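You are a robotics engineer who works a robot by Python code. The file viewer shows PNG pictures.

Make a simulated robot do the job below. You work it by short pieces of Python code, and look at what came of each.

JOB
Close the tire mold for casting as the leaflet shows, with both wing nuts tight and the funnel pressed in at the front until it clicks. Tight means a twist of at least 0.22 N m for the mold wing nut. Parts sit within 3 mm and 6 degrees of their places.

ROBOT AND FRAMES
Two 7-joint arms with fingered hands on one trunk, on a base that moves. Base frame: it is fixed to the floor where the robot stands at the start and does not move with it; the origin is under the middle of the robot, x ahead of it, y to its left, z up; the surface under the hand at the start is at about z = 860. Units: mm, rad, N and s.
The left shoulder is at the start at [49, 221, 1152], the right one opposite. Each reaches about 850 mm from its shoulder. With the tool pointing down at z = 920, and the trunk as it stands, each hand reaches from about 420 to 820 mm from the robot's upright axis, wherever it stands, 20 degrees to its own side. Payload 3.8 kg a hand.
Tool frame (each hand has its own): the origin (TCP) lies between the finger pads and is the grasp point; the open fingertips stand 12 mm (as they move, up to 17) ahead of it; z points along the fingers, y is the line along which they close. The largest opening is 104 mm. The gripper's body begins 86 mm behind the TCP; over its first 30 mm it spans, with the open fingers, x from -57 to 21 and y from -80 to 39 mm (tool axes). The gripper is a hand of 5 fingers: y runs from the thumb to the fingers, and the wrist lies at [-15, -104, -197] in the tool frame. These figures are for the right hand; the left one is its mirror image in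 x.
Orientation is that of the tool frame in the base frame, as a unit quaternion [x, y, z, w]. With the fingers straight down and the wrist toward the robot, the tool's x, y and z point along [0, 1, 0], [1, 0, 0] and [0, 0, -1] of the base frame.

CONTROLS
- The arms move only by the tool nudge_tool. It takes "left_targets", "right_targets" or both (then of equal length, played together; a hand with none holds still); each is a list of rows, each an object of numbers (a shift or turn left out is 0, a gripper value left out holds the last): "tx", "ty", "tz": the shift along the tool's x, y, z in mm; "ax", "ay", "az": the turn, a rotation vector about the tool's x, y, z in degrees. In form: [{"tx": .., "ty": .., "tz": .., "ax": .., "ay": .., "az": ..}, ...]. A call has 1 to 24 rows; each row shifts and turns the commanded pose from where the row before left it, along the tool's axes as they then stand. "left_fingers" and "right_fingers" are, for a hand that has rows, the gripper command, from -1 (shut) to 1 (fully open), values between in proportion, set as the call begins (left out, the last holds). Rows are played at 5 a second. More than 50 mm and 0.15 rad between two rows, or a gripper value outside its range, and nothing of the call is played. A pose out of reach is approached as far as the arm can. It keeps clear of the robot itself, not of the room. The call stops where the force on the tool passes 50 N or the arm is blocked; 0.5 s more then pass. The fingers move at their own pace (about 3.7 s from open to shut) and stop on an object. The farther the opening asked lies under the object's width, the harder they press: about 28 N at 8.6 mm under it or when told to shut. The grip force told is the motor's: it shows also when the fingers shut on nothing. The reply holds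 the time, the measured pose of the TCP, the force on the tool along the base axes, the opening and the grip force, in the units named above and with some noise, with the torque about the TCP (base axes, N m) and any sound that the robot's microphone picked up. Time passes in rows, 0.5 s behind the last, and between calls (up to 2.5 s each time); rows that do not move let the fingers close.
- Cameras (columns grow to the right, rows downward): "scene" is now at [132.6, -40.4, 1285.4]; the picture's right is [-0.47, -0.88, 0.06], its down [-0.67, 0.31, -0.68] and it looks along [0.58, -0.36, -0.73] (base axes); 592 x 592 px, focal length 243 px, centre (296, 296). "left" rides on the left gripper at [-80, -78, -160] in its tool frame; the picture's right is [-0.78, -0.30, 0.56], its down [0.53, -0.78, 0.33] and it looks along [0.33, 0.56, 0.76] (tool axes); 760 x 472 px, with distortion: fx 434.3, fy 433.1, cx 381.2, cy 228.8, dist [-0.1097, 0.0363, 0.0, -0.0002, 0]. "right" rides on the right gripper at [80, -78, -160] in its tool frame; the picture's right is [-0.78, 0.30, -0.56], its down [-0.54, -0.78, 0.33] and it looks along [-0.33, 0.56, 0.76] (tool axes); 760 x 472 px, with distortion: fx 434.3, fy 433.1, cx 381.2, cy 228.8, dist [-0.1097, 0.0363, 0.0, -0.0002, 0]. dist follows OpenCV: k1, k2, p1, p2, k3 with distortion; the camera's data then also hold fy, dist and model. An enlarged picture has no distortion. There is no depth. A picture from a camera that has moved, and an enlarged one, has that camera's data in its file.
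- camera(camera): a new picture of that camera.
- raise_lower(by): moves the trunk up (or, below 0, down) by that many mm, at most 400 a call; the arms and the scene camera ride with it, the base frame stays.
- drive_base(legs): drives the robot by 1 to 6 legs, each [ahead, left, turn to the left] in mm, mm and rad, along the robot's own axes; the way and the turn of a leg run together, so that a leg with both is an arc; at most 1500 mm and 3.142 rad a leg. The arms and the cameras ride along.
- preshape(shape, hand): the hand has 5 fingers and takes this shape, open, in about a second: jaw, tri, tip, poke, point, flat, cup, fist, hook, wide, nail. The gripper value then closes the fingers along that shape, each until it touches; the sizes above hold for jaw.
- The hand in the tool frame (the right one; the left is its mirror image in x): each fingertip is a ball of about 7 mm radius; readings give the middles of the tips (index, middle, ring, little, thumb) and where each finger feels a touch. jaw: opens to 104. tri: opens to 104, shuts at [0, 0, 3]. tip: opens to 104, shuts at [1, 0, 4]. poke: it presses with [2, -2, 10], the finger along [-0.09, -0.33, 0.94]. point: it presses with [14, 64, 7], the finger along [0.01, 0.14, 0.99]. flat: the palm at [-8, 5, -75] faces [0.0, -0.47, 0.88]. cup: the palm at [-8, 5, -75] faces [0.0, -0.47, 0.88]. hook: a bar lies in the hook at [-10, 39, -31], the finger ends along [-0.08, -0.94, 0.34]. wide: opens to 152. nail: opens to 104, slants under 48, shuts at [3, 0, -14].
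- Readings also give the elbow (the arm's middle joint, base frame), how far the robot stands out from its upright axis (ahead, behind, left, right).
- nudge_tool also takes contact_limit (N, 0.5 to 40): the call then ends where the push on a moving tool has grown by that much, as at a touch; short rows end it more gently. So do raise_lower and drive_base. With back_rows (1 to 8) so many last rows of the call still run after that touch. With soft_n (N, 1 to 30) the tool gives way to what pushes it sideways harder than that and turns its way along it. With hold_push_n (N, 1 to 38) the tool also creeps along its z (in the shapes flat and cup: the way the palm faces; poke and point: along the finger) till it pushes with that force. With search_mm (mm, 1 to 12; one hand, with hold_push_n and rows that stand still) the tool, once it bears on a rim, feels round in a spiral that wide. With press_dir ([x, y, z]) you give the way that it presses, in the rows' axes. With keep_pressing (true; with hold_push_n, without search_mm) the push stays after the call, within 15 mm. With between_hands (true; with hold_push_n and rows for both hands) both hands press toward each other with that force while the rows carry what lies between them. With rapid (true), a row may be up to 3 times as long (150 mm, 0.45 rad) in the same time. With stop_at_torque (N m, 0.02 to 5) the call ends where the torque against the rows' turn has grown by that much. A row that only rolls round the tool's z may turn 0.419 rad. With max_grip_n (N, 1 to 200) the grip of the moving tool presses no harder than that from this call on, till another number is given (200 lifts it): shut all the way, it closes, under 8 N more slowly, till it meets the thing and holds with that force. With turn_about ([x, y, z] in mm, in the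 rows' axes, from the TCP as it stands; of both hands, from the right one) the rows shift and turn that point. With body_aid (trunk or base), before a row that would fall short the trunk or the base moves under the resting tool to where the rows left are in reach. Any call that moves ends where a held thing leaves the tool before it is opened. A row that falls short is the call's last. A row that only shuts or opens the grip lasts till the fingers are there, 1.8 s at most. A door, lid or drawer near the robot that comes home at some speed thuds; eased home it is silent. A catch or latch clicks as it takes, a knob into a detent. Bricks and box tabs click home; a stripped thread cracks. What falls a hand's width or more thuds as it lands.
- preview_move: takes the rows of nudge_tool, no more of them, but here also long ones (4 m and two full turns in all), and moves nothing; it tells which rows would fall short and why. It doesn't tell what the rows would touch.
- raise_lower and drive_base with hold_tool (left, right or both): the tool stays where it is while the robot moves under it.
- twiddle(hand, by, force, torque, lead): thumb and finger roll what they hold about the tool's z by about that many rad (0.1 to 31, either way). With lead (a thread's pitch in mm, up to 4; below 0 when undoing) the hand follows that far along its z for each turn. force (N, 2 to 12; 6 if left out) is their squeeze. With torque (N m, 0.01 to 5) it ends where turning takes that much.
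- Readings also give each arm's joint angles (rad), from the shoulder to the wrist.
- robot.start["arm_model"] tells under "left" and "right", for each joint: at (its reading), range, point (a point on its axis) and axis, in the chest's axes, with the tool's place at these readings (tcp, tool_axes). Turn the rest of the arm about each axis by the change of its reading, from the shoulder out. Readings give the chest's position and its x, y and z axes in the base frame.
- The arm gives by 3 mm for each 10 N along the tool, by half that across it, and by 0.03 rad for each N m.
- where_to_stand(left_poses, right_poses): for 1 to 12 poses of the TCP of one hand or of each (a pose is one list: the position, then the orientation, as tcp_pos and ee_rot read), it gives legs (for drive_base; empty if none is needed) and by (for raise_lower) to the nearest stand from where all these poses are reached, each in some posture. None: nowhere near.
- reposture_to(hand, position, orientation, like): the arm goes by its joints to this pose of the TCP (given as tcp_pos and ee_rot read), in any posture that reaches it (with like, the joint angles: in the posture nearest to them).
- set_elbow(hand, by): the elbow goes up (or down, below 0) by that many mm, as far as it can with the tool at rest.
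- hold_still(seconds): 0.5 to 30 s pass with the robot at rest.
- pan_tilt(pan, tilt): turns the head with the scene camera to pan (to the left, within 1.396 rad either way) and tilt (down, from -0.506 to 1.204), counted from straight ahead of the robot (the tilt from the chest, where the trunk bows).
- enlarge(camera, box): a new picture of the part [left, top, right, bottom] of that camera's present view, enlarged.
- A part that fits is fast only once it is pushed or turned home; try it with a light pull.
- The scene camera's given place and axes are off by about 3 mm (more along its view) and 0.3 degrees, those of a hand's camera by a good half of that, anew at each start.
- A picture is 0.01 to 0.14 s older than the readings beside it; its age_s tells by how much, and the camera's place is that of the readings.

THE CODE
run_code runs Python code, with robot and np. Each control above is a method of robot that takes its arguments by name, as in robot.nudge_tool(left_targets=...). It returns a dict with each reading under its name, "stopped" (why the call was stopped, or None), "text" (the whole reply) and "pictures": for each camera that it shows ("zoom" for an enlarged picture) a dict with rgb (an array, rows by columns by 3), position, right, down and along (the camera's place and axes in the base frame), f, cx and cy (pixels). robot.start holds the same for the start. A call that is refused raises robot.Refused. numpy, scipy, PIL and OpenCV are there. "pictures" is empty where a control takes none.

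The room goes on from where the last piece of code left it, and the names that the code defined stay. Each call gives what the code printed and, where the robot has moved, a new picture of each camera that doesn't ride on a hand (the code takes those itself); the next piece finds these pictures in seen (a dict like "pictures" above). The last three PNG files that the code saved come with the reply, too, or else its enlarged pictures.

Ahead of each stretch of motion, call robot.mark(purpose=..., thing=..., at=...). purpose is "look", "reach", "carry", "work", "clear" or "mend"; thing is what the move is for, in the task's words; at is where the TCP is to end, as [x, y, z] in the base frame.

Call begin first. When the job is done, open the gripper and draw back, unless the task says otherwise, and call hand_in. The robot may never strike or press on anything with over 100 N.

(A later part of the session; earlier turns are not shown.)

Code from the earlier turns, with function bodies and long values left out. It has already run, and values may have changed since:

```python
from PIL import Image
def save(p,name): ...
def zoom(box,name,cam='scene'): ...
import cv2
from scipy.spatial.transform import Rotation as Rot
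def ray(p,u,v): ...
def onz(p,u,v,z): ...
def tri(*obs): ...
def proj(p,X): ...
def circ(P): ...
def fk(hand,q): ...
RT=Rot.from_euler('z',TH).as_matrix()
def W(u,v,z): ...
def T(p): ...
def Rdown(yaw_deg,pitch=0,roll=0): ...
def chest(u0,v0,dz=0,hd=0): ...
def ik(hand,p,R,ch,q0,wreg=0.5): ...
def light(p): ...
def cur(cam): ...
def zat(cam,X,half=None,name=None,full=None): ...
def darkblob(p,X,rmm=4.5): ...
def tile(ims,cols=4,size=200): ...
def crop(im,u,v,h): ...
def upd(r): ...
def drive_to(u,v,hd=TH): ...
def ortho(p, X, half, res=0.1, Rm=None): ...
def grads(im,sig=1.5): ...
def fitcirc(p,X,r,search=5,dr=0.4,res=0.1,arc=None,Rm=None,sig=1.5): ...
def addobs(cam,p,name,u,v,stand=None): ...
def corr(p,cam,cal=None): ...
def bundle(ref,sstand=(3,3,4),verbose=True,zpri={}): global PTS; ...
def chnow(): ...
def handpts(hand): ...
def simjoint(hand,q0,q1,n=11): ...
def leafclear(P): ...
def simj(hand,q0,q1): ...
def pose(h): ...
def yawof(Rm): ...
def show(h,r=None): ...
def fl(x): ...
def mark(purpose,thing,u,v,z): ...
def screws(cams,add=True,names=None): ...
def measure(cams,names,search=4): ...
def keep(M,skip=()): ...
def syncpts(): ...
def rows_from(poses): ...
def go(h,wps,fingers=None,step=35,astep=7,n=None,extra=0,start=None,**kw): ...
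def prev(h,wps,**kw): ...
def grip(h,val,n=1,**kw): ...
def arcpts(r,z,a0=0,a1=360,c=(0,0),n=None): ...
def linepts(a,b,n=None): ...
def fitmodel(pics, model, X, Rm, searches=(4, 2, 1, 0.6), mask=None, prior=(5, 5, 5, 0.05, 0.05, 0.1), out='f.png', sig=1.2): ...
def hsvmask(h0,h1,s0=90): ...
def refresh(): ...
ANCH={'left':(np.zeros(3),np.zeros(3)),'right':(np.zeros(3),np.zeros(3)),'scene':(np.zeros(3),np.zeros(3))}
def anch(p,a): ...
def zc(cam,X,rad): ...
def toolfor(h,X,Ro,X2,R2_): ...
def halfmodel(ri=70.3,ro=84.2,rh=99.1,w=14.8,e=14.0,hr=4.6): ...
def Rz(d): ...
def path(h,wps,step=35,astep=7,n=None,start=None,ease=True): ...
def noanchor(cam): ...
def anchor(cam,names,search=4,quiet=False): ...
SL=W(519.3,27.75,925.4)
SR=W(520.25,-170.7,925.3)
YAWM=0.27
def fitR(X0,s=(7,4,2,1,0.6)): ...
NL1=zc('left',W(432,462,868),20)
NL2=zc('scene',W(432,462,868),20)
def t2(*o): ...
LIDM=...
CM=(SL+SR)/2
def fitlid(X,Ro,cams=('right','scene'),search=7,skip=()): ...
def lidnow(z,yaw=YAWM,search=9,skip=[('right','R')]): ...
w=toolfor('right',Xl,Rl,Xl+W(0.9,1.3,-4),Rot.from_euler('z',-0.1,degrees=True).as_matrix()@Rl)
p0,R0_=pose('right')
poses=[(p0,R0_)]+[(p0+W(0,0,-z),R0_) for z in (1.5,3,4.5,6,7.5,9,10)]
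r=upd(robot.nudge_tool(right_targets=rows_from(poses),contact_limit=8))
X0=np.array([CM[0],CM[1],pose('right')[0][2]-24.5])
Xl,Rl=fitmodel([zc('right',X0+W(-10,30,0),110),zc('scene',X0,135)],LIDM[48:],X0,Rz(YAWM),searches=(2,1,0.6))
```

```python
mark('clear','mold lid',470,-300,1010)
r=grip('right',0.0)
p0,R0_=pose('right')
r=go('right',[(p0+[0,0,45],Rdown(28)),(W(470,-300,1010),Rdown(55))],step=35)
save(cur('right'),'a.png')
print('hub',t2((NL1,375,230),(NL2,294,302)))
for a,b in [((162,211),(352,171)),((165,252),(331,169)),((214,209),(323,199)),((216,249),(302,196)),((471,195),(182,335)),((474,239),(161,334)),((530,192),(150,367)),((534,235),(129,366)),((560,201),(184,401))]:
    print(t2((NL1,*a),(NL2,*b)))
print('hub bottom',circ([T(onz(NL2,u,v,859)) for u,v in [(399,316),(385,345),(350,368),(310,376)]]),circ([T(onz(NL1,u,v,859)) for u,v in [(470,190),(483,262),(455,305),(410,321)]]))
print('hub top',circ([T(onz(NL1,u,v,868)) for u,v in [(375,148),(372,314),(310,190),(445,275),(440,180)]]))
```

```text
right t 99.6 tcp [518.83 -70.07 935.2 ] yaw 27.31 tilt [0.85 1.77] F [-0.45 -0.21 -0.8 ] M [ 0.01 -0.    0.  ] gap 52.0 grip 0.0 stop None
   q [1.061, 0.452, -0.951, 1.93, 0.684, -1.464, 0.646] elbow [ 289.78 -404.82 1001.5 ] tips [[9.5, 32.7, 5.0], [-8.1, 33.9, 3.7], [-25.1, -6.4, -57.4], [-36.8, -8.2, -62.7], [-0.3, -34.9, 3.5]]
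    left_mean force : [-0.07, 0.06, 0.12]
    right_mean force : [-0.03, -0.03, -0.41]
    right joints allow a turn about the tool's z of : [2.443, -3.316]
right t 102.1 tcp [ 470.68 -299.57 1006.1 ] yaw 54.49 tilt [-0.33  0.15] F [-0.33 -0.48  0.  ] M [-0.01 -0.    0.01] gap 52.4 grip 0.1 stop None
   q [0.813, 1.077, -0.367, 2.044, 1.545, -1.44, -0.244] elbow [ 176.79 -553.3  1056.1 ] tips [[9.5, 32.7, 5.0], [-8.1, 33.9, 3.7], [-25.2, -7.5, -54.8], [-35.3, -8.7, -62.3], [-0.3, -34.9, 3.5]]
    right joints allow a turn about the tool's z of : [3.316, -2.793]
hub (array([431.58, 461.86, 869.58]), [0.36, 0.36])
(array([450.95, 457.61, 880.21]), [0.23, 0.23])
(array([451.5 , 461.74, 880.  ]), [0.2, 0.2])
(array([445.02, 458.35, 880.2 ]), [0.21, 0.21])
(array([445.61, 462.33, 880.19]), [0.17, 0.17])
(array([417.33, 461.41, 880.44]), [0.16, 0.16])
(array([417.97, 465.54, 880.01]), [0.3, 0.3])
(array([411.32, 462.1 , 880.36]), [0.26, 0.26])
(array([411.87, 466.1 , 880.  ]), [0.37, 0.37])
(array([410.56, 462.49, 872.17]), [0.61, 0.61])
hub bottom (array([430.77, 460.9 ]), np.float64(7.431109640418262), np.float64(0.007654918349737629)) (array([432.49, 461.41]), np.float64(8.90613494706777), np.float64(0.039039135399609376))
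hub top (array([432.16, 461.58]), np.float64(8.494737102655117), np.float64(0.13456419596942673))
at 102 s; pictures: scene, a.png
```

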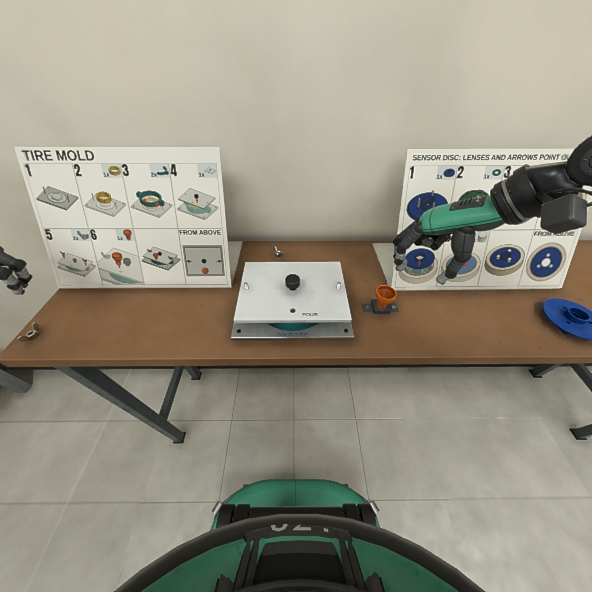

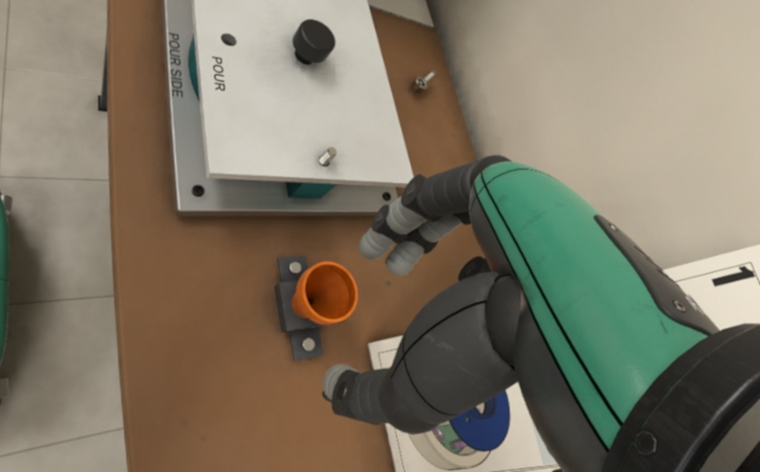

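```python
def nutmodel():
    m=[arcpts(8.2,9.6,20,160,n=16),arcpts(8.2,9.6,200,340,n=16),arcpts(4.8,9.7,n=24)]
    for s in (1,-1):
        m+=[linepts((s*14,2,20.2),(s*20,2,20.2),6),linepts((s*14,-2,20.2),(s*20,-2,20.2),6),linepts((s*20,-2,20.2),(s*20,2,20.2),5),linepts((s*14,-2,20.2),(s*14,2,20.2),5),linepts((s*7.6,2,10),(s*14,2,20.2),10),linepts((s*7.6,-2,10),(s*14,-2,20.2),10)]
    return np.vstack(m)
NM=nutmodel()
noanchor('left');show('left')
Xn0=W(431.5,461.9,860)
Xn,Rn=fitmodel([NL1,NL2],NM,Xn0,Rz(-6.4),searches=(1.5,1,0.5,0.3),prior=(5,5,5,0.001,0.001,0.1),out='g.png')
RN=Rdown(-96.4);gN=Xn.copy();gN[2]=860+12
mark('reach','left wing nut',*T(gN))
wps=[(gN+[0,0,55],RN),(gN+[0,0,22],RN)]
rp=prev('left',wps+[(gN,RN)])
r=go('left',wps,fingers=-0.42,step=22,astep=5)
save(cur('left'),'a.png')
Xn,Rn=fitmodel([zc('left',Xn0+[0,0,10],24)],NM,Xn0,Rz(-6.4),searches=(3,2,1,0.5,0.3),prior=(5,5,0.001,0.001,0.001,0.1))
```

```text
left t 102.1 tcp [446.22 439.53 986.6 ] yaw -75.31 tilt [0.07 0.15] F [ 0.89 -0.25 -0.3 ] M [ 0.04 -0.   -0.01] gap 49.1 grip 0.1 stop None
   q [1.19, 1.435, -0.873, 1.192, 2.087, -1.696, -1.497] elbow [ 127.29  430.95 1135.8 ] tips [[-8.3, 32.4, 4.7], [9.0, 31.0, 3.8], [25.4, -6.9, -55.4], [37.3, -8.3, -62.4], [-0.6, -32.6, 3.1]]
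 inliers 83 of 140; inliers 100 of 140;
 pos [431.07 461.85 860.06] yaw -6.10 tilt [-0.   -0.01]
every row is in reach
left fingertips at the last pose, as now bent (base frame): [[562.0, 214.0, 867.0], [577.0, 206.0, 867.0], [610.0, 230.0, 926.0], [621.0, 225.0, 933.0], [603.0, 266.0, 868.0]]
left t 103.9 tcp [432.81 463.19 892.7 ] yaw -96.31 tilt [0.09 0.13] F [0.27 0.13 0.  ] M [ 0.    0.04 -0.01] gap 31.3 grip 0.1 stop None
   q [1.107, 1.272, -0.909, 0.937, 1.967, -1.833, -1.998] elbow [ 163.66  414.1  1104.6 ] tips [[-7.9, 22.6, 4.3], [9.1, 22.8, 4.5], [25.4, -6.9, -55.4], [37.3, -8.3, -62.4], [-0.6, -22.7, 2.5]]
    left joints allow a turn about the tool's z of : [1.047, -1.745]
 inliers 116 of 140;
 pos [431.31 462.88 860.  ] yaw -6.42 tilt [ 0. -0.]
at 104 s; pictures: scene, g.png, a.png, f.png
```

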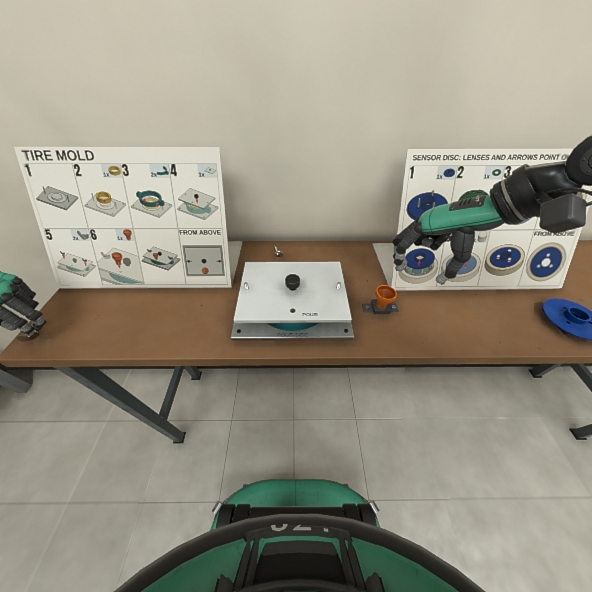

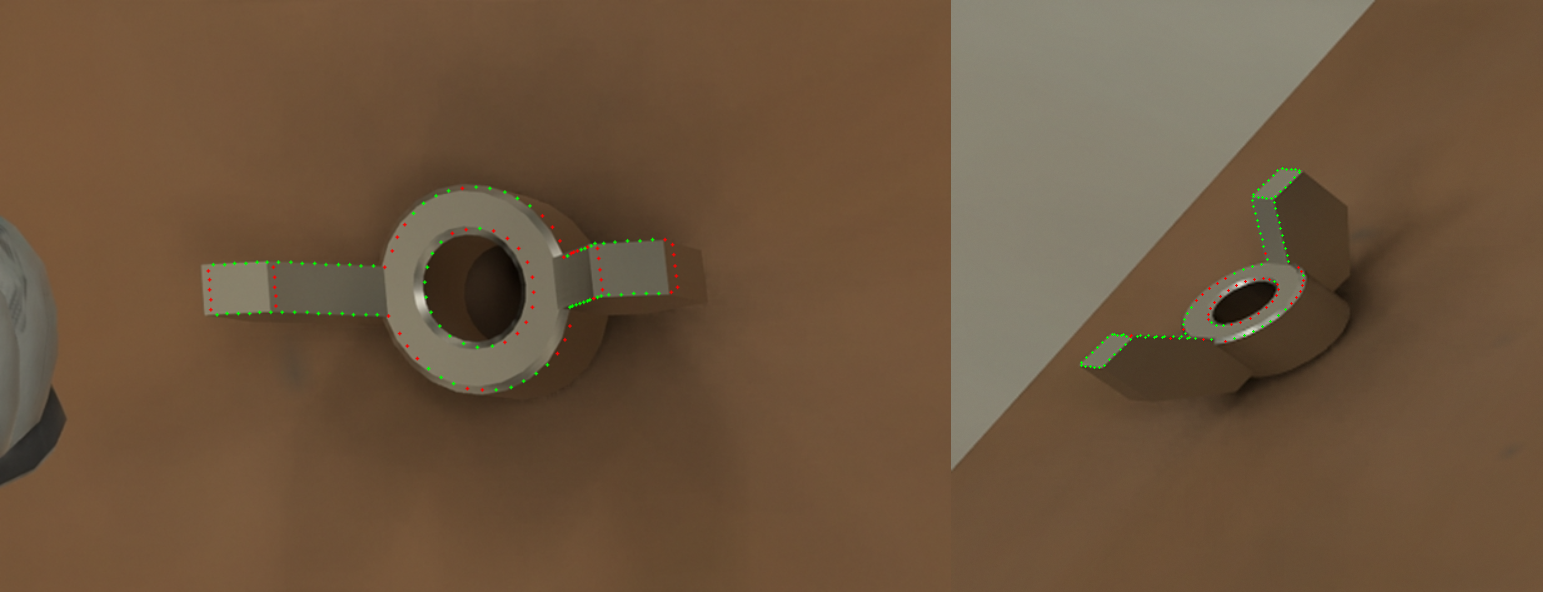

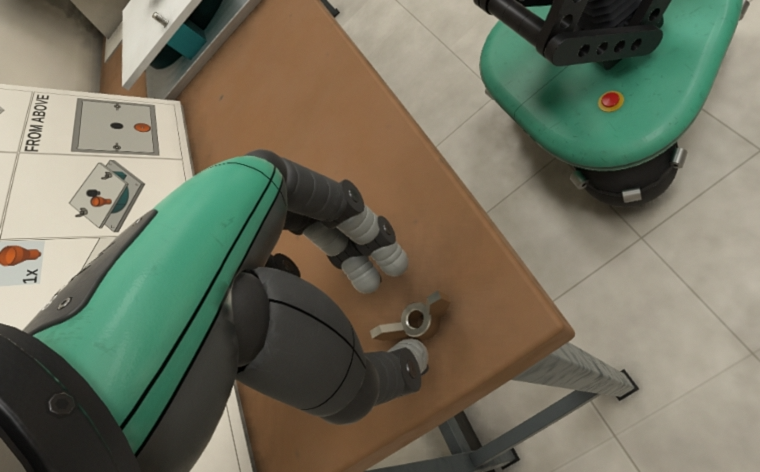

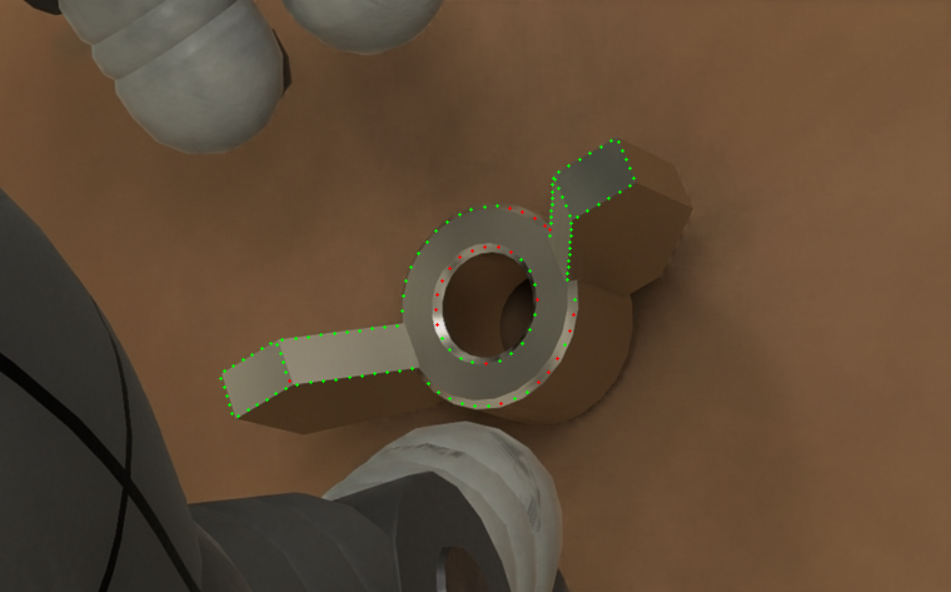

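```python
p0,R0_=pose('left');gN=Xn-RN@[0,0.5,0]
poses=[(p0,R0_)]+[(np.array([gN[0],gN[1],z]),RN) for z in (888,883,879,876,874,872.5,871,869.5,868)]
r=upd(robot.nudge_tool(left_targets=rows_from(poses),contact_limit=2.5));show('left',r)
Xn,Rn=fitmodel([zc('left',Xn0+[0,0,10],28)],NM,Xn0,Rz(-6.4),searches=(3,2,1,0.5,0.3),prior=(5,5,0.001,0.001,0.001,0.1))
p,Rm=pose('left');print('nut in tool',Rm.T@(Xn-p))
save(zc('scene',Xn0+[0,0,10],25),'a.png')
```

```text
left t 106.2 tcp [430.3 462.9 871.9] yaw -96.31 tilt [0.09 0.13] F [-0.31 -0.04  2.  ] M [-0.04 -0.01 -0.02] gap 31.1 grip 0.1 stop stopped in row 9 (left hand): the force on the tool changed by as much as was asked; the commanded pose now lies on the row's line, as far along as the tool got
   q [1.066, 1.26, -0.913, 0.922, 1.972, -1.798, -2.03] elbow [ 167.96  412.68 1098.9 ] tips [[-7.9, 22.6, 4.3], [9.1, 22.8, 4.5], [25.4, -6.9, -55.4], [37.3, -8.3, -62.4], [-0.6, -22.7, 2.5]]
    left_touch : [[-12.7, 21.7, 12.3], [13.4, 19.5, 12.5], None, None, None]
    left joints allow a turn about the tool's z of : [1.047, -1.745]
    stopped in row 9 (left hand) : the force on the tool changed by as much as was asked; the commanded pose now lies on the row's line, as far along as the tool got
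 inliers 94 of 140;
 pos [431.11 463.1  860.  ] yaw -6.47 tilt [-0.01 -0.  ]
nut in tool [ 0.77 -0.26 11.9 ]
at 106 s; pictures: scene, f.png, a.png
```

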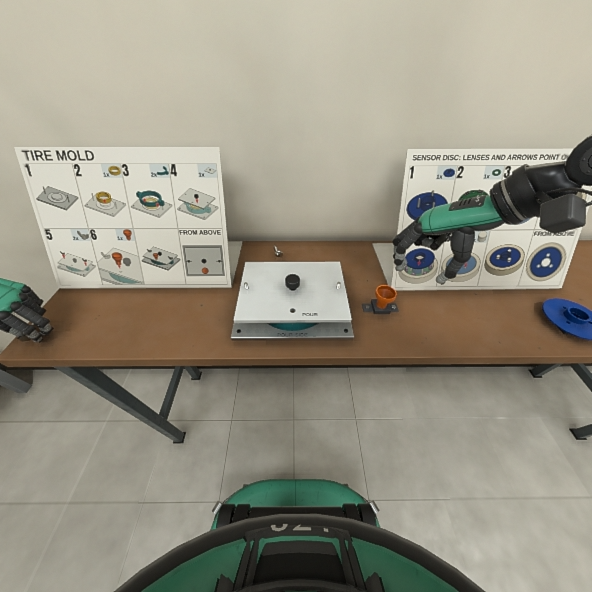

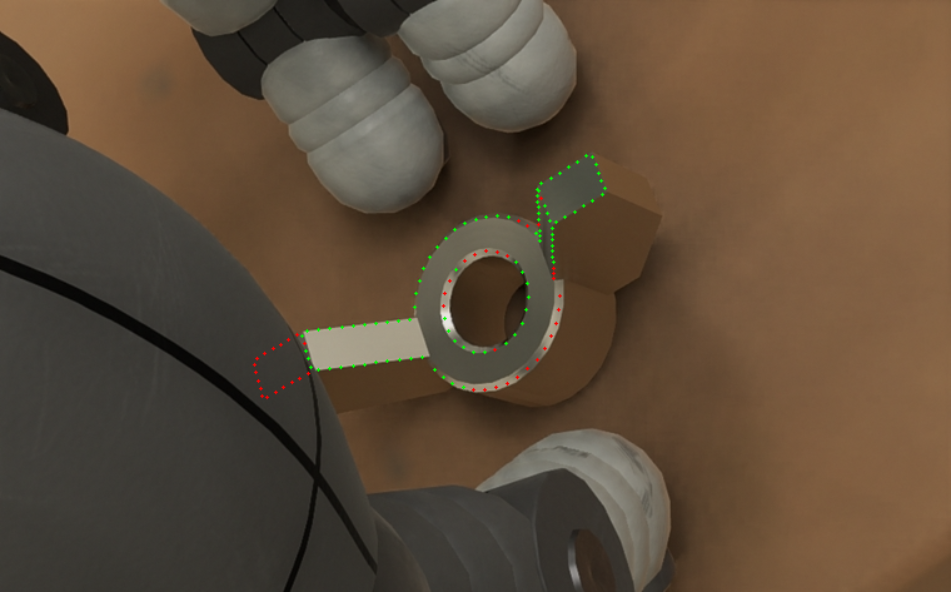

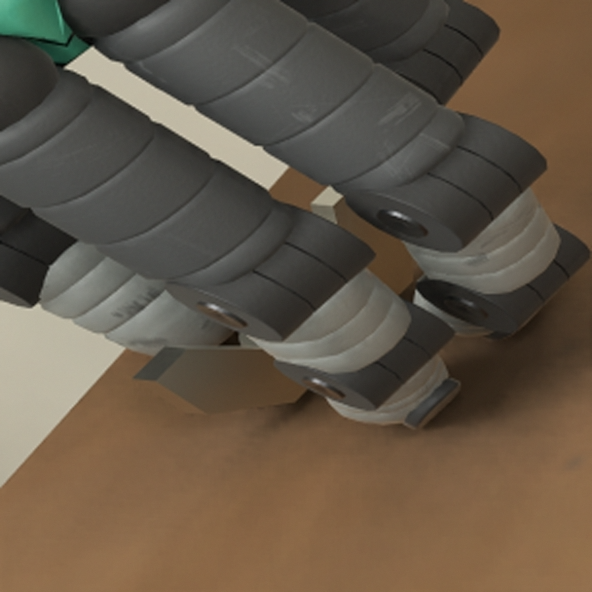

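```python
p,Rm=pose('left');Rt_=Rm@Rot.from_euler('x',-3,degrees=True).as_matrix();piv=np.array([0,11,12.]);pn=p+Rm@piv-Rt_@piv+Rm@[0.4,-0.5,0]
r=upd(robot.nudge_tool(left_targets=rows_from([(p,Rm),(pn,Rt_)])));show('left',r)
r=grip('left',-1,max_grip_n=10)
save(zc('left',Xn0+[0,0,10],28),'a.png');save(zc('scene',Xn0+[0,0,10],25),'b.png')
```

```text
left t 106.7 tcp [430.37 462.27 872.8 ] yaw -96.31 tilt [-0.33 -2.96] F [0.33 0.48 5.3 ] M [ 0.12  0.03 -0.02] gap 31.0 grip 0.1 stop None
   q [1.093, 1.216, -0.908, 0.826, 1.972, -1.855, -2.066] elbow [ 178.43  407.94 1097.4 ] tips [[-7.9, 22.6, 4.3], [9.1, 22.8, 4.5], [25.4, -6.9, -55.4], [37.3, -8.3, -62.4], [-0.6, -22.7, 2.5]]
    left_touch : [None, None, None, None, [-4.0, -25.4, 11.7]]
    left joints allow a turn about the tool's z of : [0.873, -2.269]
left t 108.4 tcp [430.34 462.81 872.5 ] yaw -96.31 tilt [-0.35 -2.84] F [0.33 0.71 3.5 ] M [0.04 0.01 0.  ] gap 7.2 grip 9.3 stop None
   q [1.094, 1.215, -0.908, 0.822, 1.969, -1.855, -2.068] elbow [ 172.99  407.07 1096.5 ] tips [[-9.4, 8.8, 3.9], [8.9, 10.8, 3.9], [25.3, -7.1, -60.2], [35.4, -7.9, -67.1], [-1.2, -12.3, 3.0]]
    left_mean force : [0.49, 0.86, 4.81]
    left_touch : [[-7.1, 4.6, 3.6], [7.8, 6.8, 3.6], None, None, [-0.7, -8.9, 4.8]]
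    right_mean force : [0.18, -0.16, 0.0]
    left joints allow a turn about the tool's z of : [0.873, -2.269]
at 108 s; pictures: scene, a.png, b.png
```

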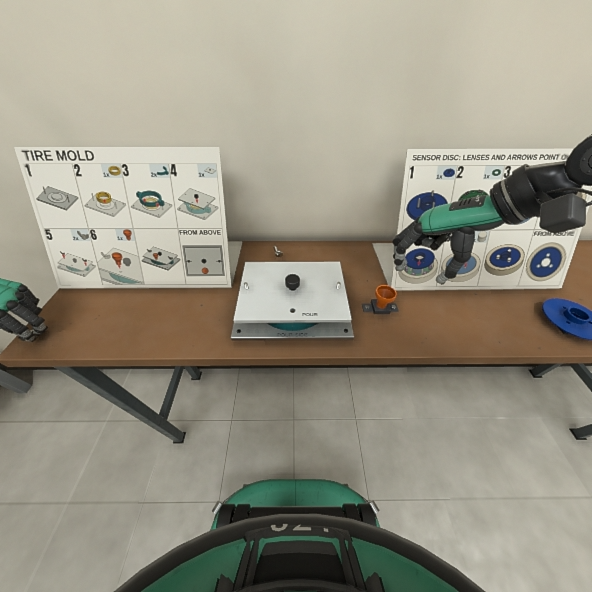

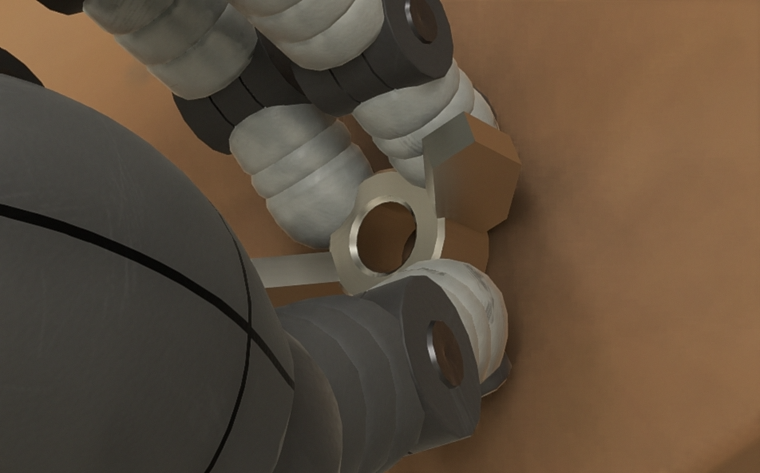

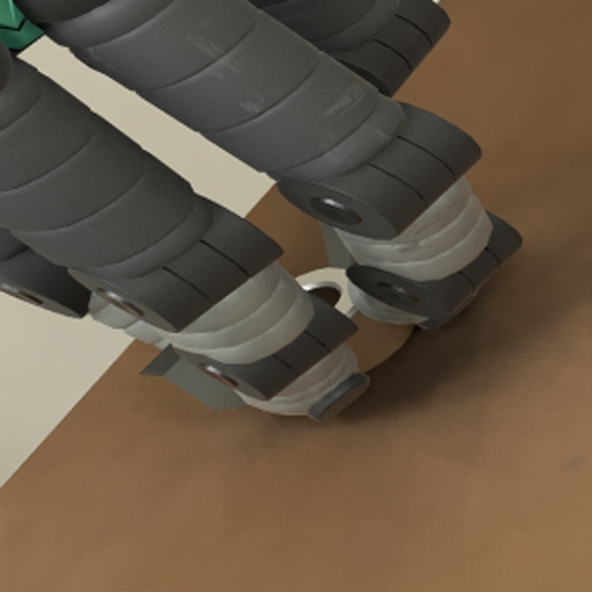

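```python
Xn,Rn=fitmodel([zc('left',Xn0+[0,0,10],28)],NM,Xn,Rn,searches=(3,2,1,0.5,0.3),prior=(5,5,0.3,0.05,0.05,0.1),out='g.png')
p,Rm=pose('left');NT=(Rm.T@(Xn-p),Rm.T@Rn);print('nut in tool',NT[0])
def nutpose(h,NT): p,Rm=pose(h);return p+Rm@NT[0],Rm@NT[1]
mark('carry','left wing nut',*T(SL+[0,0,12]))
wN=toolfor('left',Xn,Rn,SL+[0,0,8],Rz(120))
wps=[(p+[0,0,30],Rm),(W(455,300,975),Rdown(-50,-3)),(wN[0]+W(-3,20,22),Rot.from_euler('z',-4,degrees=True).as_matrix()@wN[1]),wN]
rp=prev('left',wps,step=32,astep=8);print(len(path('left',wps,step=32,astep=8)))
r=go('left',wps,step=32,astep=8)
save(cur('left'),'a.png')
Xe,Re=nutpose('left',NT)
save(zc('scene',Xe,30),'b.png')
```

```text
inliers 86 of 140;
 pos [431.51 462.16 859.97] yaw -5.13 tilt [0.2  0.02]
nut in tool [ 1.24 -0.1  12.54]
every row is in reach
left fingertips at the last pose, as now bent (base frame): [[491.0, -203.0, 943.0], [491.0, -184.0, 943.0], [469.0, -170.0, 1007.0], [467.0, -159.0, 1012.0], [469.0, -196.0, 943.0]]
19
left t 112.7 tcp [517.93  26.64 945.8 ] yaw 28.55 tilt [2.53 1.46] F [-0.61 -0.83 -0.1 ] M [-0.01 -0.04  0.02] gap 6.9 grip 6.6 stop None
   q [1.171, 0.564, -1.063, 2.026, 0.482, -1.981, 1.492] elbow [ 296.43  276.29 1031.4 ] tips [[-9.2, 7.8, 3.7], [8.9, 10.8, 3.9], [25.3, -4.7, -65.2], [37.4, -6.0, -70.6], [-0.5, -12.6, 3.2]]
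    left_touch : [[-4.7, 5.1, 4.2], [7.5, 6.0, 4.1], None, None, [1.9, -8.0, 4.5]]
    left joints allow a turn about the tool's z of : [4.363, -1.396]
at 113 s; pictures: scene, g.png, a.png, b.png
```

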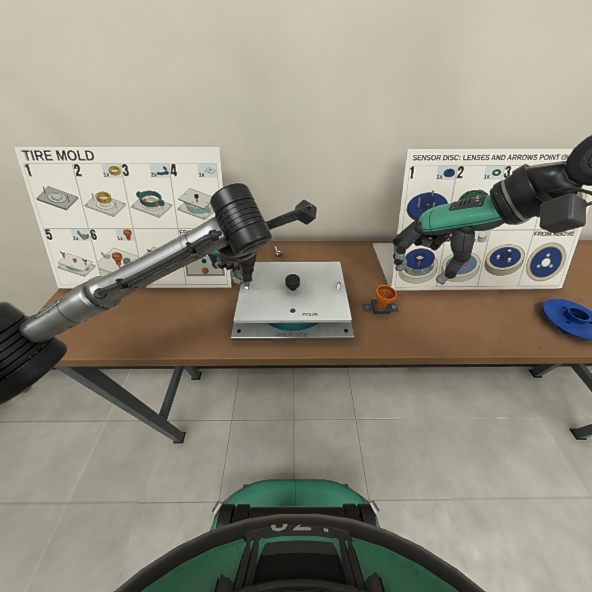

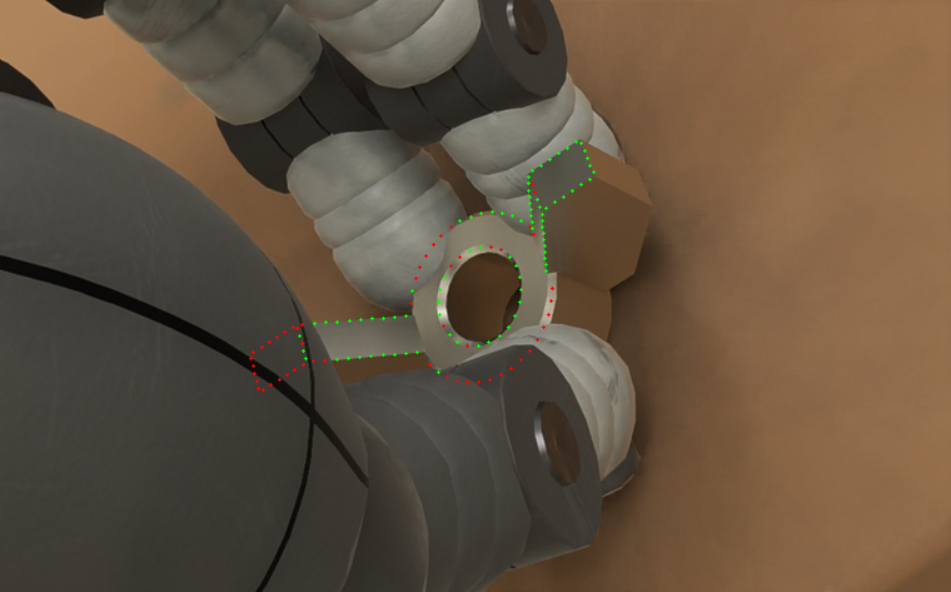

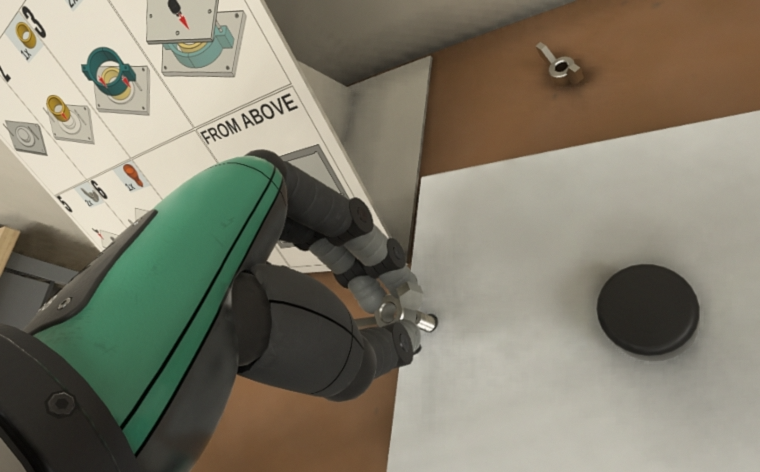

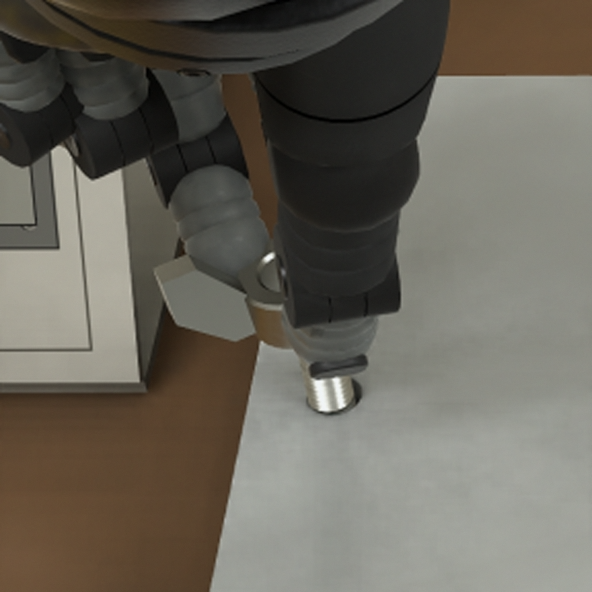

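```python
def onplane(p,u,v,X,n):
    o,d=ray(p,u,v);return o+d*((X-o)@n)/(d@n)
Xa,Ra=W(431.07,461.85,860.06),Rz(-6.1)
print([Ra.T@(onplane(NL2,u,v,Xa-2*Ra[:,1],Ra[:,1])-Xa) for u,v in [(182,335),(150,367),(184,401),(286,391),(300,377),(397,206),(399,275)]])
anchor('scene',['FR','FL','sR'],quiet=True);anchor('left',['nutF'])
pl=zc('left',Xe+[0,0,3],28);ps=zc('scene',Xe,30);save(pl,'a.png')
Xn,Rn=fitmodel([pl],NM,Xe,Re,searches=(3,2,1,0.5,0.3),prior=(5,5,0.5,0.1,0.1,0.2),out='g.png')
print('stud proj',proj(pl,SL))
```

```text
[array([-13.81,  -2.  ,  20.41]), array([-19.98,  -2.  ,  20.35]), array([-21.23,  -2.  ,  12.33]), array([-11.89,  -2.  ,   1.03]), array([-9.06, -2.  ,  0.98]), array([20.09, -2.  , 10.01]), array([11.92, -2.  ,  1.02])]
anchor scene ['FR', 'FL', 'sR'] [-0.12  0.05  0.05] [ 0.01 -0.29  0.08] res [-0.06 -0.01 -0.    0.03  0.06 -0.01]
anchor left ['nutF'] [-1.02 -0.91 -1.13] [-0.73  1.29 -0.38] res [0.01 0.01]
 inliers 72 of 140;
 pos [518.37  29.23 933.33] yaw 118.47 tilt [-4.98  1.94]
stud proj [[420.85 229.51]]
at 113 s; pictures: s_left.png, a.png, g.png
```

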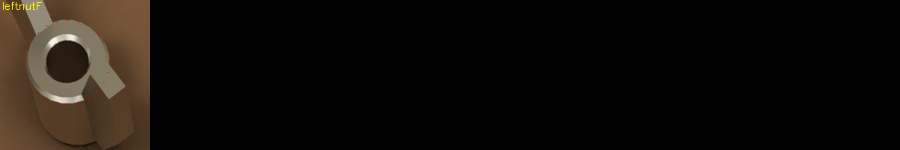

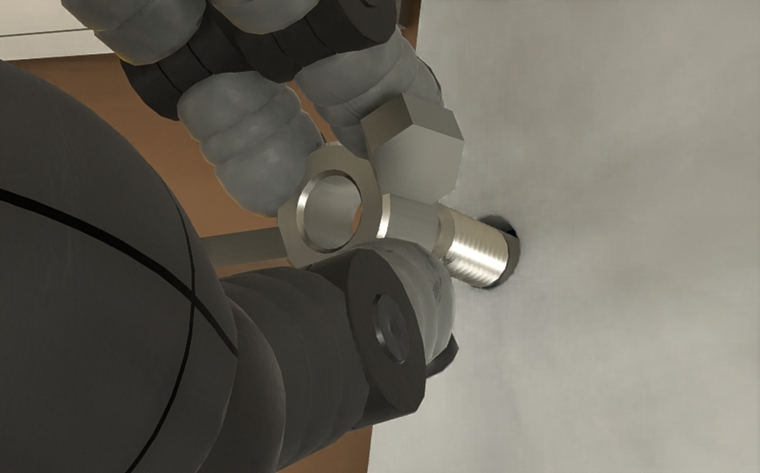

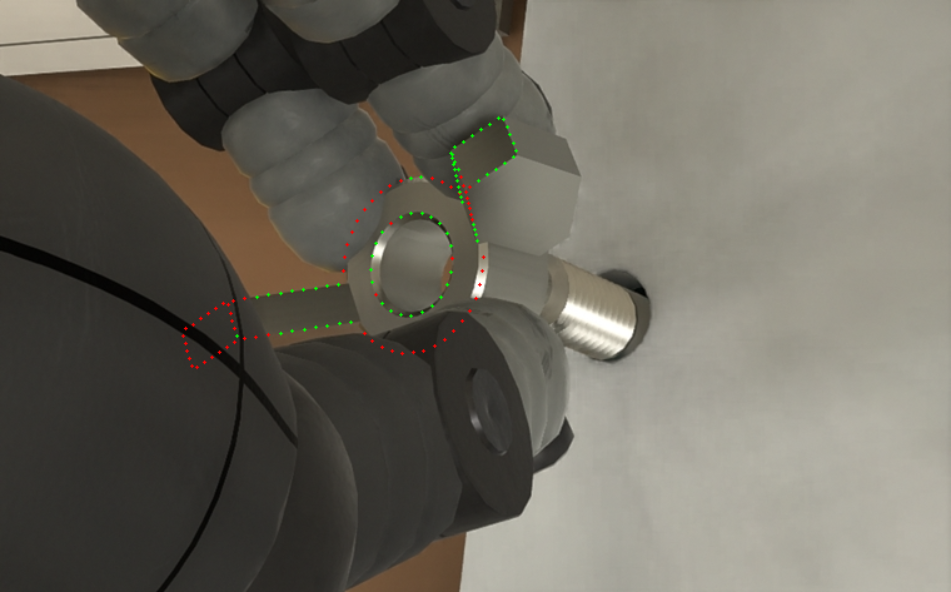

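```python
def nutmodel2():
    m=[arcpts(4.8,10,n=24),arcpts(7.9,10,60,120,n=6),arcpts(7.9,10,200,235,n=5),arcpts(7.9,10,305,340,n=5)]
    prof=[(7.6,10),(13.9,20.3),(20,20.3),(21.2,12.3),(11.9,1.0)]
    for s in (1,-1):
        for a,b in zip(prof[:-1],prof[1:]): m.append(linepts((s*a[0],2,a[1]),(s*b[0],2,b[1]),8))
        for a,b in zip(prof[:2],prof[1:3]): m.append(linepts((s*a[0],-2,a[1]),(s*b[0],-2,b[1]),8))
        m+=[linepts((s*20,-2,20.3),(s*20,2,20.3),5),linepts((s*13.9,-2,20.3),(s*13.9,2,20.3),5)]
    return np.vstack(m)
NM2=nutmodel2()   # +y face is the one toward the cameras
def studmodel(p,S):
    d=T(p['position']-S);a=np.degrees(np.arctan2(d[1],d[0]));n=np.array([-np.sin(np.radians(a)),np.cos(np.radians(a)),0])*4
    return np.vstack([linepts(n+[0,0,-2],n+[0,0,-15],14),linepts(-n+[0,0,-2],-n+[0,0,-15],14),arcpts(4,-1.3,a-80,a+80,n=14),arcpts(4,-16.2,a-80,a+80,n=14)])
def overlay(p,sets,scale=1):
    im=cv2.resize(p['rgb'],None,fx=scale,fy=scale,interpolation=cv2.INTER_CUBIC)
    for P,c in sets:
        for u,v in proj(p,P): 
            if abs(u)<5000 and abs(v)<5000: cv2.circle(im,(int(u*scale),int(v*scale)),1,c,-1)
    return im
def place(m,X,Ro): return m[:,:3]@Ro.T+X
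# check the stud model on the free right stud
anchor('right',['FR','sR','h1','h2'],quiet=True)
pa=zc('scene',SR,15);pb=zc('right',SR,15)
Image.fromarray(np.hstack([overlay(pa,[(place(studmodel(pa,SR),SR,RT),(255,0,0))],2)[400:900,400:800],overlay(pb,[(place(studmodel(pb,SR),SR,RT),(255,0,0))],2)[250:750,450:950]])).save('b.png')
noanchor('left');pl=zc('left',Xe+[0,0,3],24)
Xs,_=fitmodel([pl],studmodel(pl,SL),SL,RT,searches=(2,1,0.5,0.3),prior=(5,5,0.001,1e-5,1e-5,1e-5),out='g.png');print('stud seen off by',T(Xs-SL))
```

```text
anchor right ['FR', 'sR', 'h1', 'h2'] [ 0.23 -1.4  -1.25] [-1.02 -0.3   1.32] res [-0.17  0.11  0.09  0.02  0.15  0.01 -0.07 -0.14]
 inliers 35 of 56;
 pos [520.89  29.92 925.4 ] yaw -0.00 tilt [ 0. -0.]
stud seen off by [1.59 2.17 0.  ]
at 113 s; pictures: b.png, g.png
```

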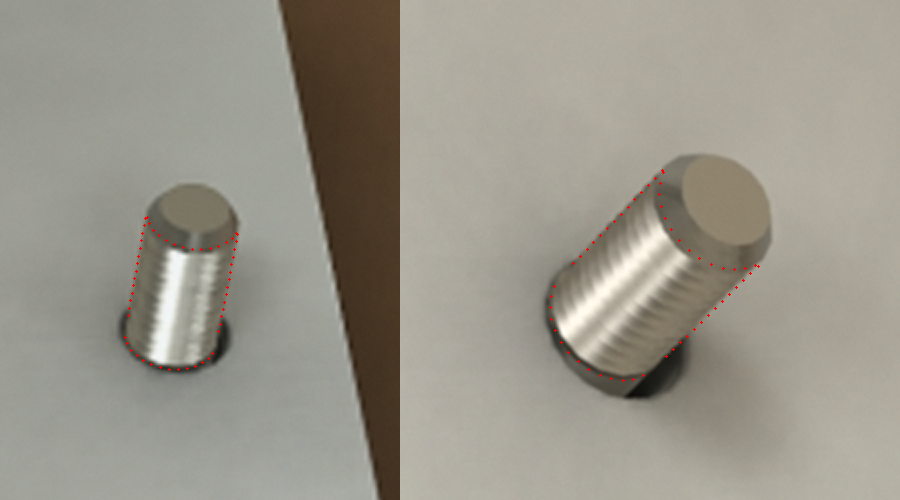

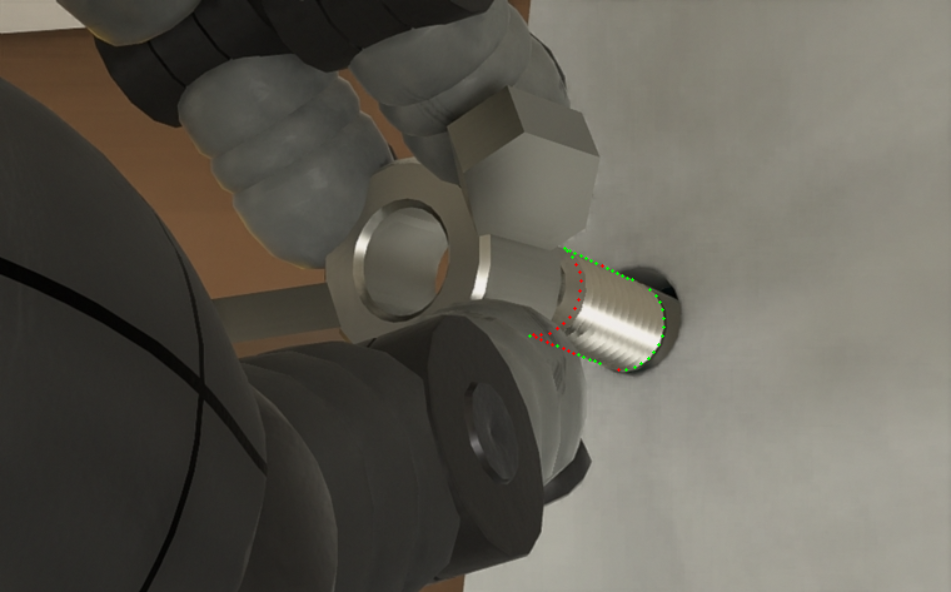

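```python
def studmodel(p,S):
    d=T(p['position']-S);a=np.degrees(np.arctan2(d[1],d[0]));n=np.array([-np.sin(np.radians(a)),np.cos(np.radians(a)),0])*4
    return np.vstack([linepts(n+[0,0,-2],n+[0,0,-14],14),linepts(-n+[0,0,-2],-n+[0,0,-14],14),arcpts(4,-1.3,a-60,a+60,n=14),arcpts(4,-15.5,a-60,a+60,n=14)])
def studanchor(cam,S,guess=(0,0,0),out='g.png'):
    noanchor(cam);p=zc(cam,S+[0,0,5],24)
    Xs,_=fitmodel([p],studmodel(p,S),S+guess,RT,searches=(2,1,0.5,0.3),prior=(5,5,0.001,1e-5,1e-5,1e-5),out=out)
    d=S-p['position'];d/=np.linalg.norm(d);e=S-Xs;ANCH[cam]=(e-d*(e@d),np.zeros(3));print('stud seen off by',T(Xs-S));return Xs-S
so=studanchor('left',SL,W(1.8,2.4,0))
pl=zc('left',Xe+[0,0,8],24);ps=zc('scene',Xe,30)
Xn,Rn=fitmodel([pl,ps],NM2,Xn,Rn,searches=(2,1,0.5,0.3),prior=(5,5,5,0.2,0.2,0.2))
print('nut - stud',T(Xn-SL))
```

```text
inliers 44 of 56;
 pos [520.74  29.48 925.4 ] yaw -0.00 tilt [ 0. -0.]
stud seen off by [ 1.44  1.73 -0.  ]
 inliers 75 of 156; inliers 46 of 156;
 pos [518.95  30.44 931.52] yaw 118.81 tilt [-5.48  1.93]
nut - stud [-0.35  2.69  6.12]
at 113 s; pictures: g.png, f.png
```

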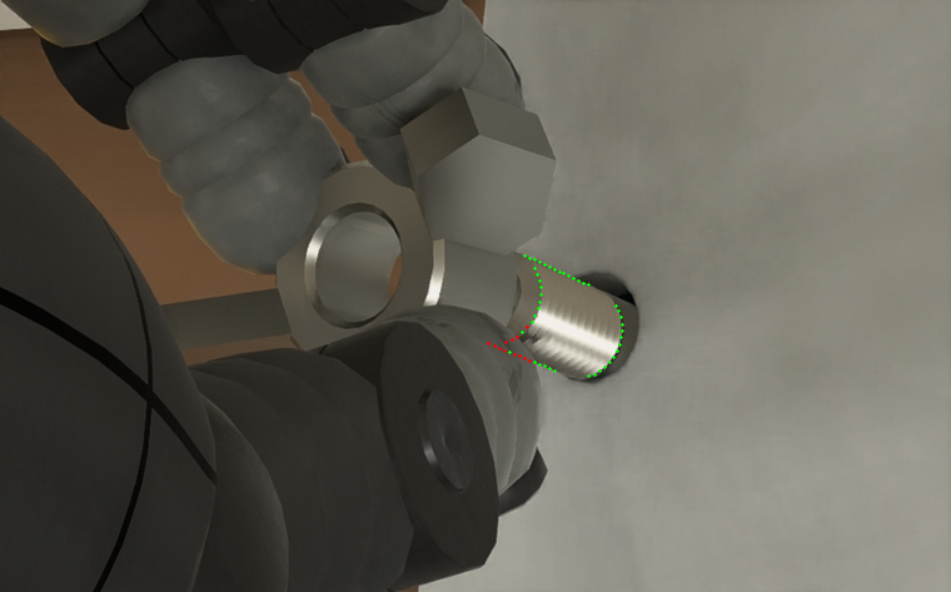

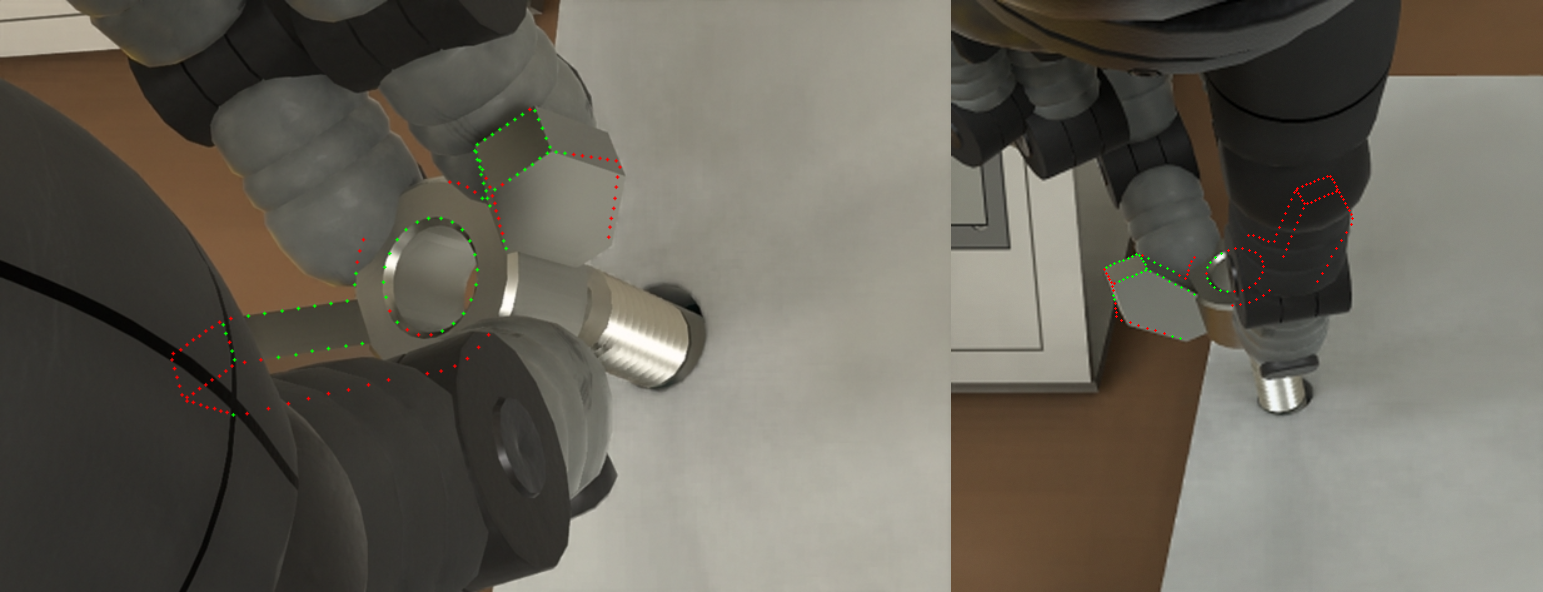

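```python
def nutmodel2(sy=1):
    m=[arcpts(4.8,10,n=24),arcpts(7.9,10,160,175,n=4),arcpts(7.9,10,255,285,n=5),arcpts(7.9,10,-12,25,n=5)]
    prof=[(7.6,10),(13.9,20.2),(20,20.2),(20,10),(11.9,1.0)]
    for s in (1,-1):
        for a,b in zip(prof[:-1],prof[1:]): m.append(linepts((s*a[0],2*sy,a[1]),(s*b[0],2*sy,b[1]),8))
        for a,b in zip(prof[:2],prof[1:3]): m.append(linepts((s*a[0],-2*sy,a[1]),(s*b[0],-2*sy,b[1]),8))
        m+=[linepts((s*20,-2,20.2),(s*20,2,20.2),5),linepts((s*13.9,-2,20.2),(s*13.9,2,20.2),5),linepts((s*20,-2*sy,20.2),(s*20,-2*sy,10),6),linepts((s*20,-2,10),(s*20,2,10),4)]
    return np.vstack(m)
NM2=nutmodel2()
for pics in ([pl],[pl,ps]):
    X_,R_=fitmodel(pics,NM2,Xn,Rn,searches=(1.5,1,0.5,0.3),prior=(5,5,5,0.2,0.2,0.2));print('nut - stud',T(X_-SL))
Xn,Rn=X_,R_
p,Rm=pose('left');print('in tool',Rm.T@(Xn-ANCH['left'][0]-p))
```

```text
inliers 107 of 174;
 pos [518.37  29.58 932.59] yaw 118.43 tilt [-4.34  2.55]
nut - stud [-0.93  1.83  7.19]
 inliers 107 of 174; inliers 68 of 174;
 pos [518.7   30.36 931.48] yaw 118.69 tilt [-4.55  2.39]
nut - stud [-0.6   2.61  6.08]
in tool [ 3.27  3.39 13.55]
at 113 s; pictures: f.png
```

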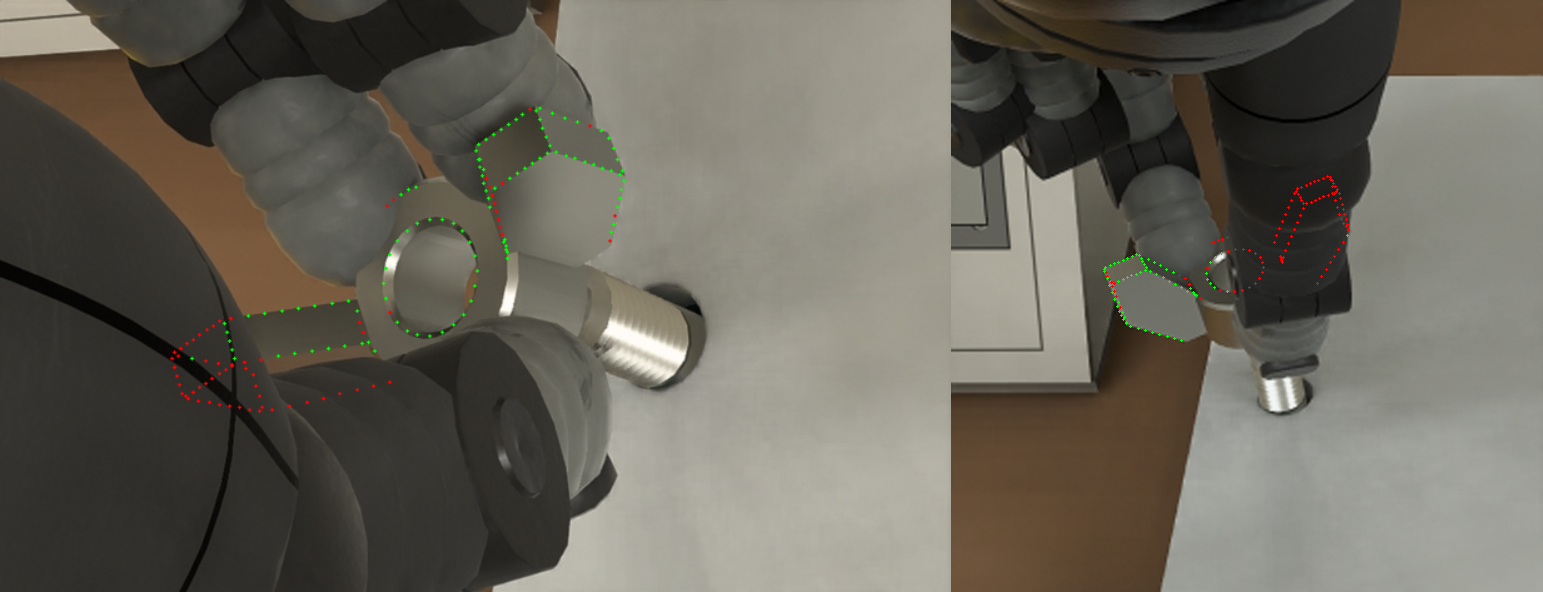

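```python
a0=ANCH['left'][0]
w=toolfor('left',Xn-a0+W(-0.1,-0.2,0.3),Rn,SL-a0+[0,0,1.5],Rz(118.7))
r=go('left',[w],step=2.5,astep=2)
def nutfit(cam,S,Xg,Rg,guess,model=None,both=True,s=(3,2,1,0.5,0.3)):
    so=studanchor(cam,S,guess)
    pl=zc(cam,Xg+[0,0,8],24);ps=zc('scene',Xg+[0,0,8],30)
    for pics in ([pl],[pl,ps])[:2 if both else 1]:
        Xg,Rg=fitmodel(pics,NM2 if model is None else model,Xg,Rg,searches=s,prior=(5,5,2,0.2,0.2,0.2));print('nut - stud',T(Xg-S));s=(1.5,1,0.5,0.3)
    return Xg,Rg,so
anchor('scene',['FR','FL','sR'],quiet=True)
Xn,Rn,so=nutfit('left',SL,SL+[0,0,1.5],Rz(118.7),so*0.5)
```

```text
left t 113.9 tcp [520.12  25.01 941.1 ] yaw 28.47 tilt [-2.04  3.69] F [ 0.19  0.31 -0.6 ] M [-0.02  0.01  0.  ] gap 6.9 grip 6.9 stop None
   q [1.22, 0.524, -1.094, 1.943, 0.545, -2.011, 1.463] elbow [ 304.85  264.32 1039.2 ] tips [[-9.2, 7.8, 3.7], [8.9, 10.8, 3.9], [25.3, -4.7, -65.2], [37.4, -6.0, -70.6], [-0.5, -12.6, 3.2]]
    left_touch : [[-4.8, 5.9, 3.7], [7.1, 7.2, 4.2], None, None, [1.5, -8.4, 3.4]]
    left joints allow a turn about the tool's z of : [4.189, -1.571]
anchor scene ['FR', 'FL', 'sR'] [-0.12  0.05  0.09] [ 0.16 -0.26 -0.08] res [-0.05 -0.02 -0.    0.02  0.06 -0.01]
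 inliers 27 of 56;
 pos [518.31  27.46 925.4 ] yaw 0.00 tilt [-0.  0.]
stud seen off by [-0.99 -0.29  0.  ]
 inliers 91 of 174;
 pos [519.83  27.49 927.32] yaw 118.67 tilt [-0.1   0.87]
nut - stud [ 0.53 -0.26  1.92]
 inliers 96 of 174; inliers 75 of 174;
 pos [519.97  28.37 926.57] yaw 118.95 tilt [-0.06  0.1 ]
nut - stud [0.67 0.62 1.17]
at 114 s; pictures: scene, g.png, f.png
```

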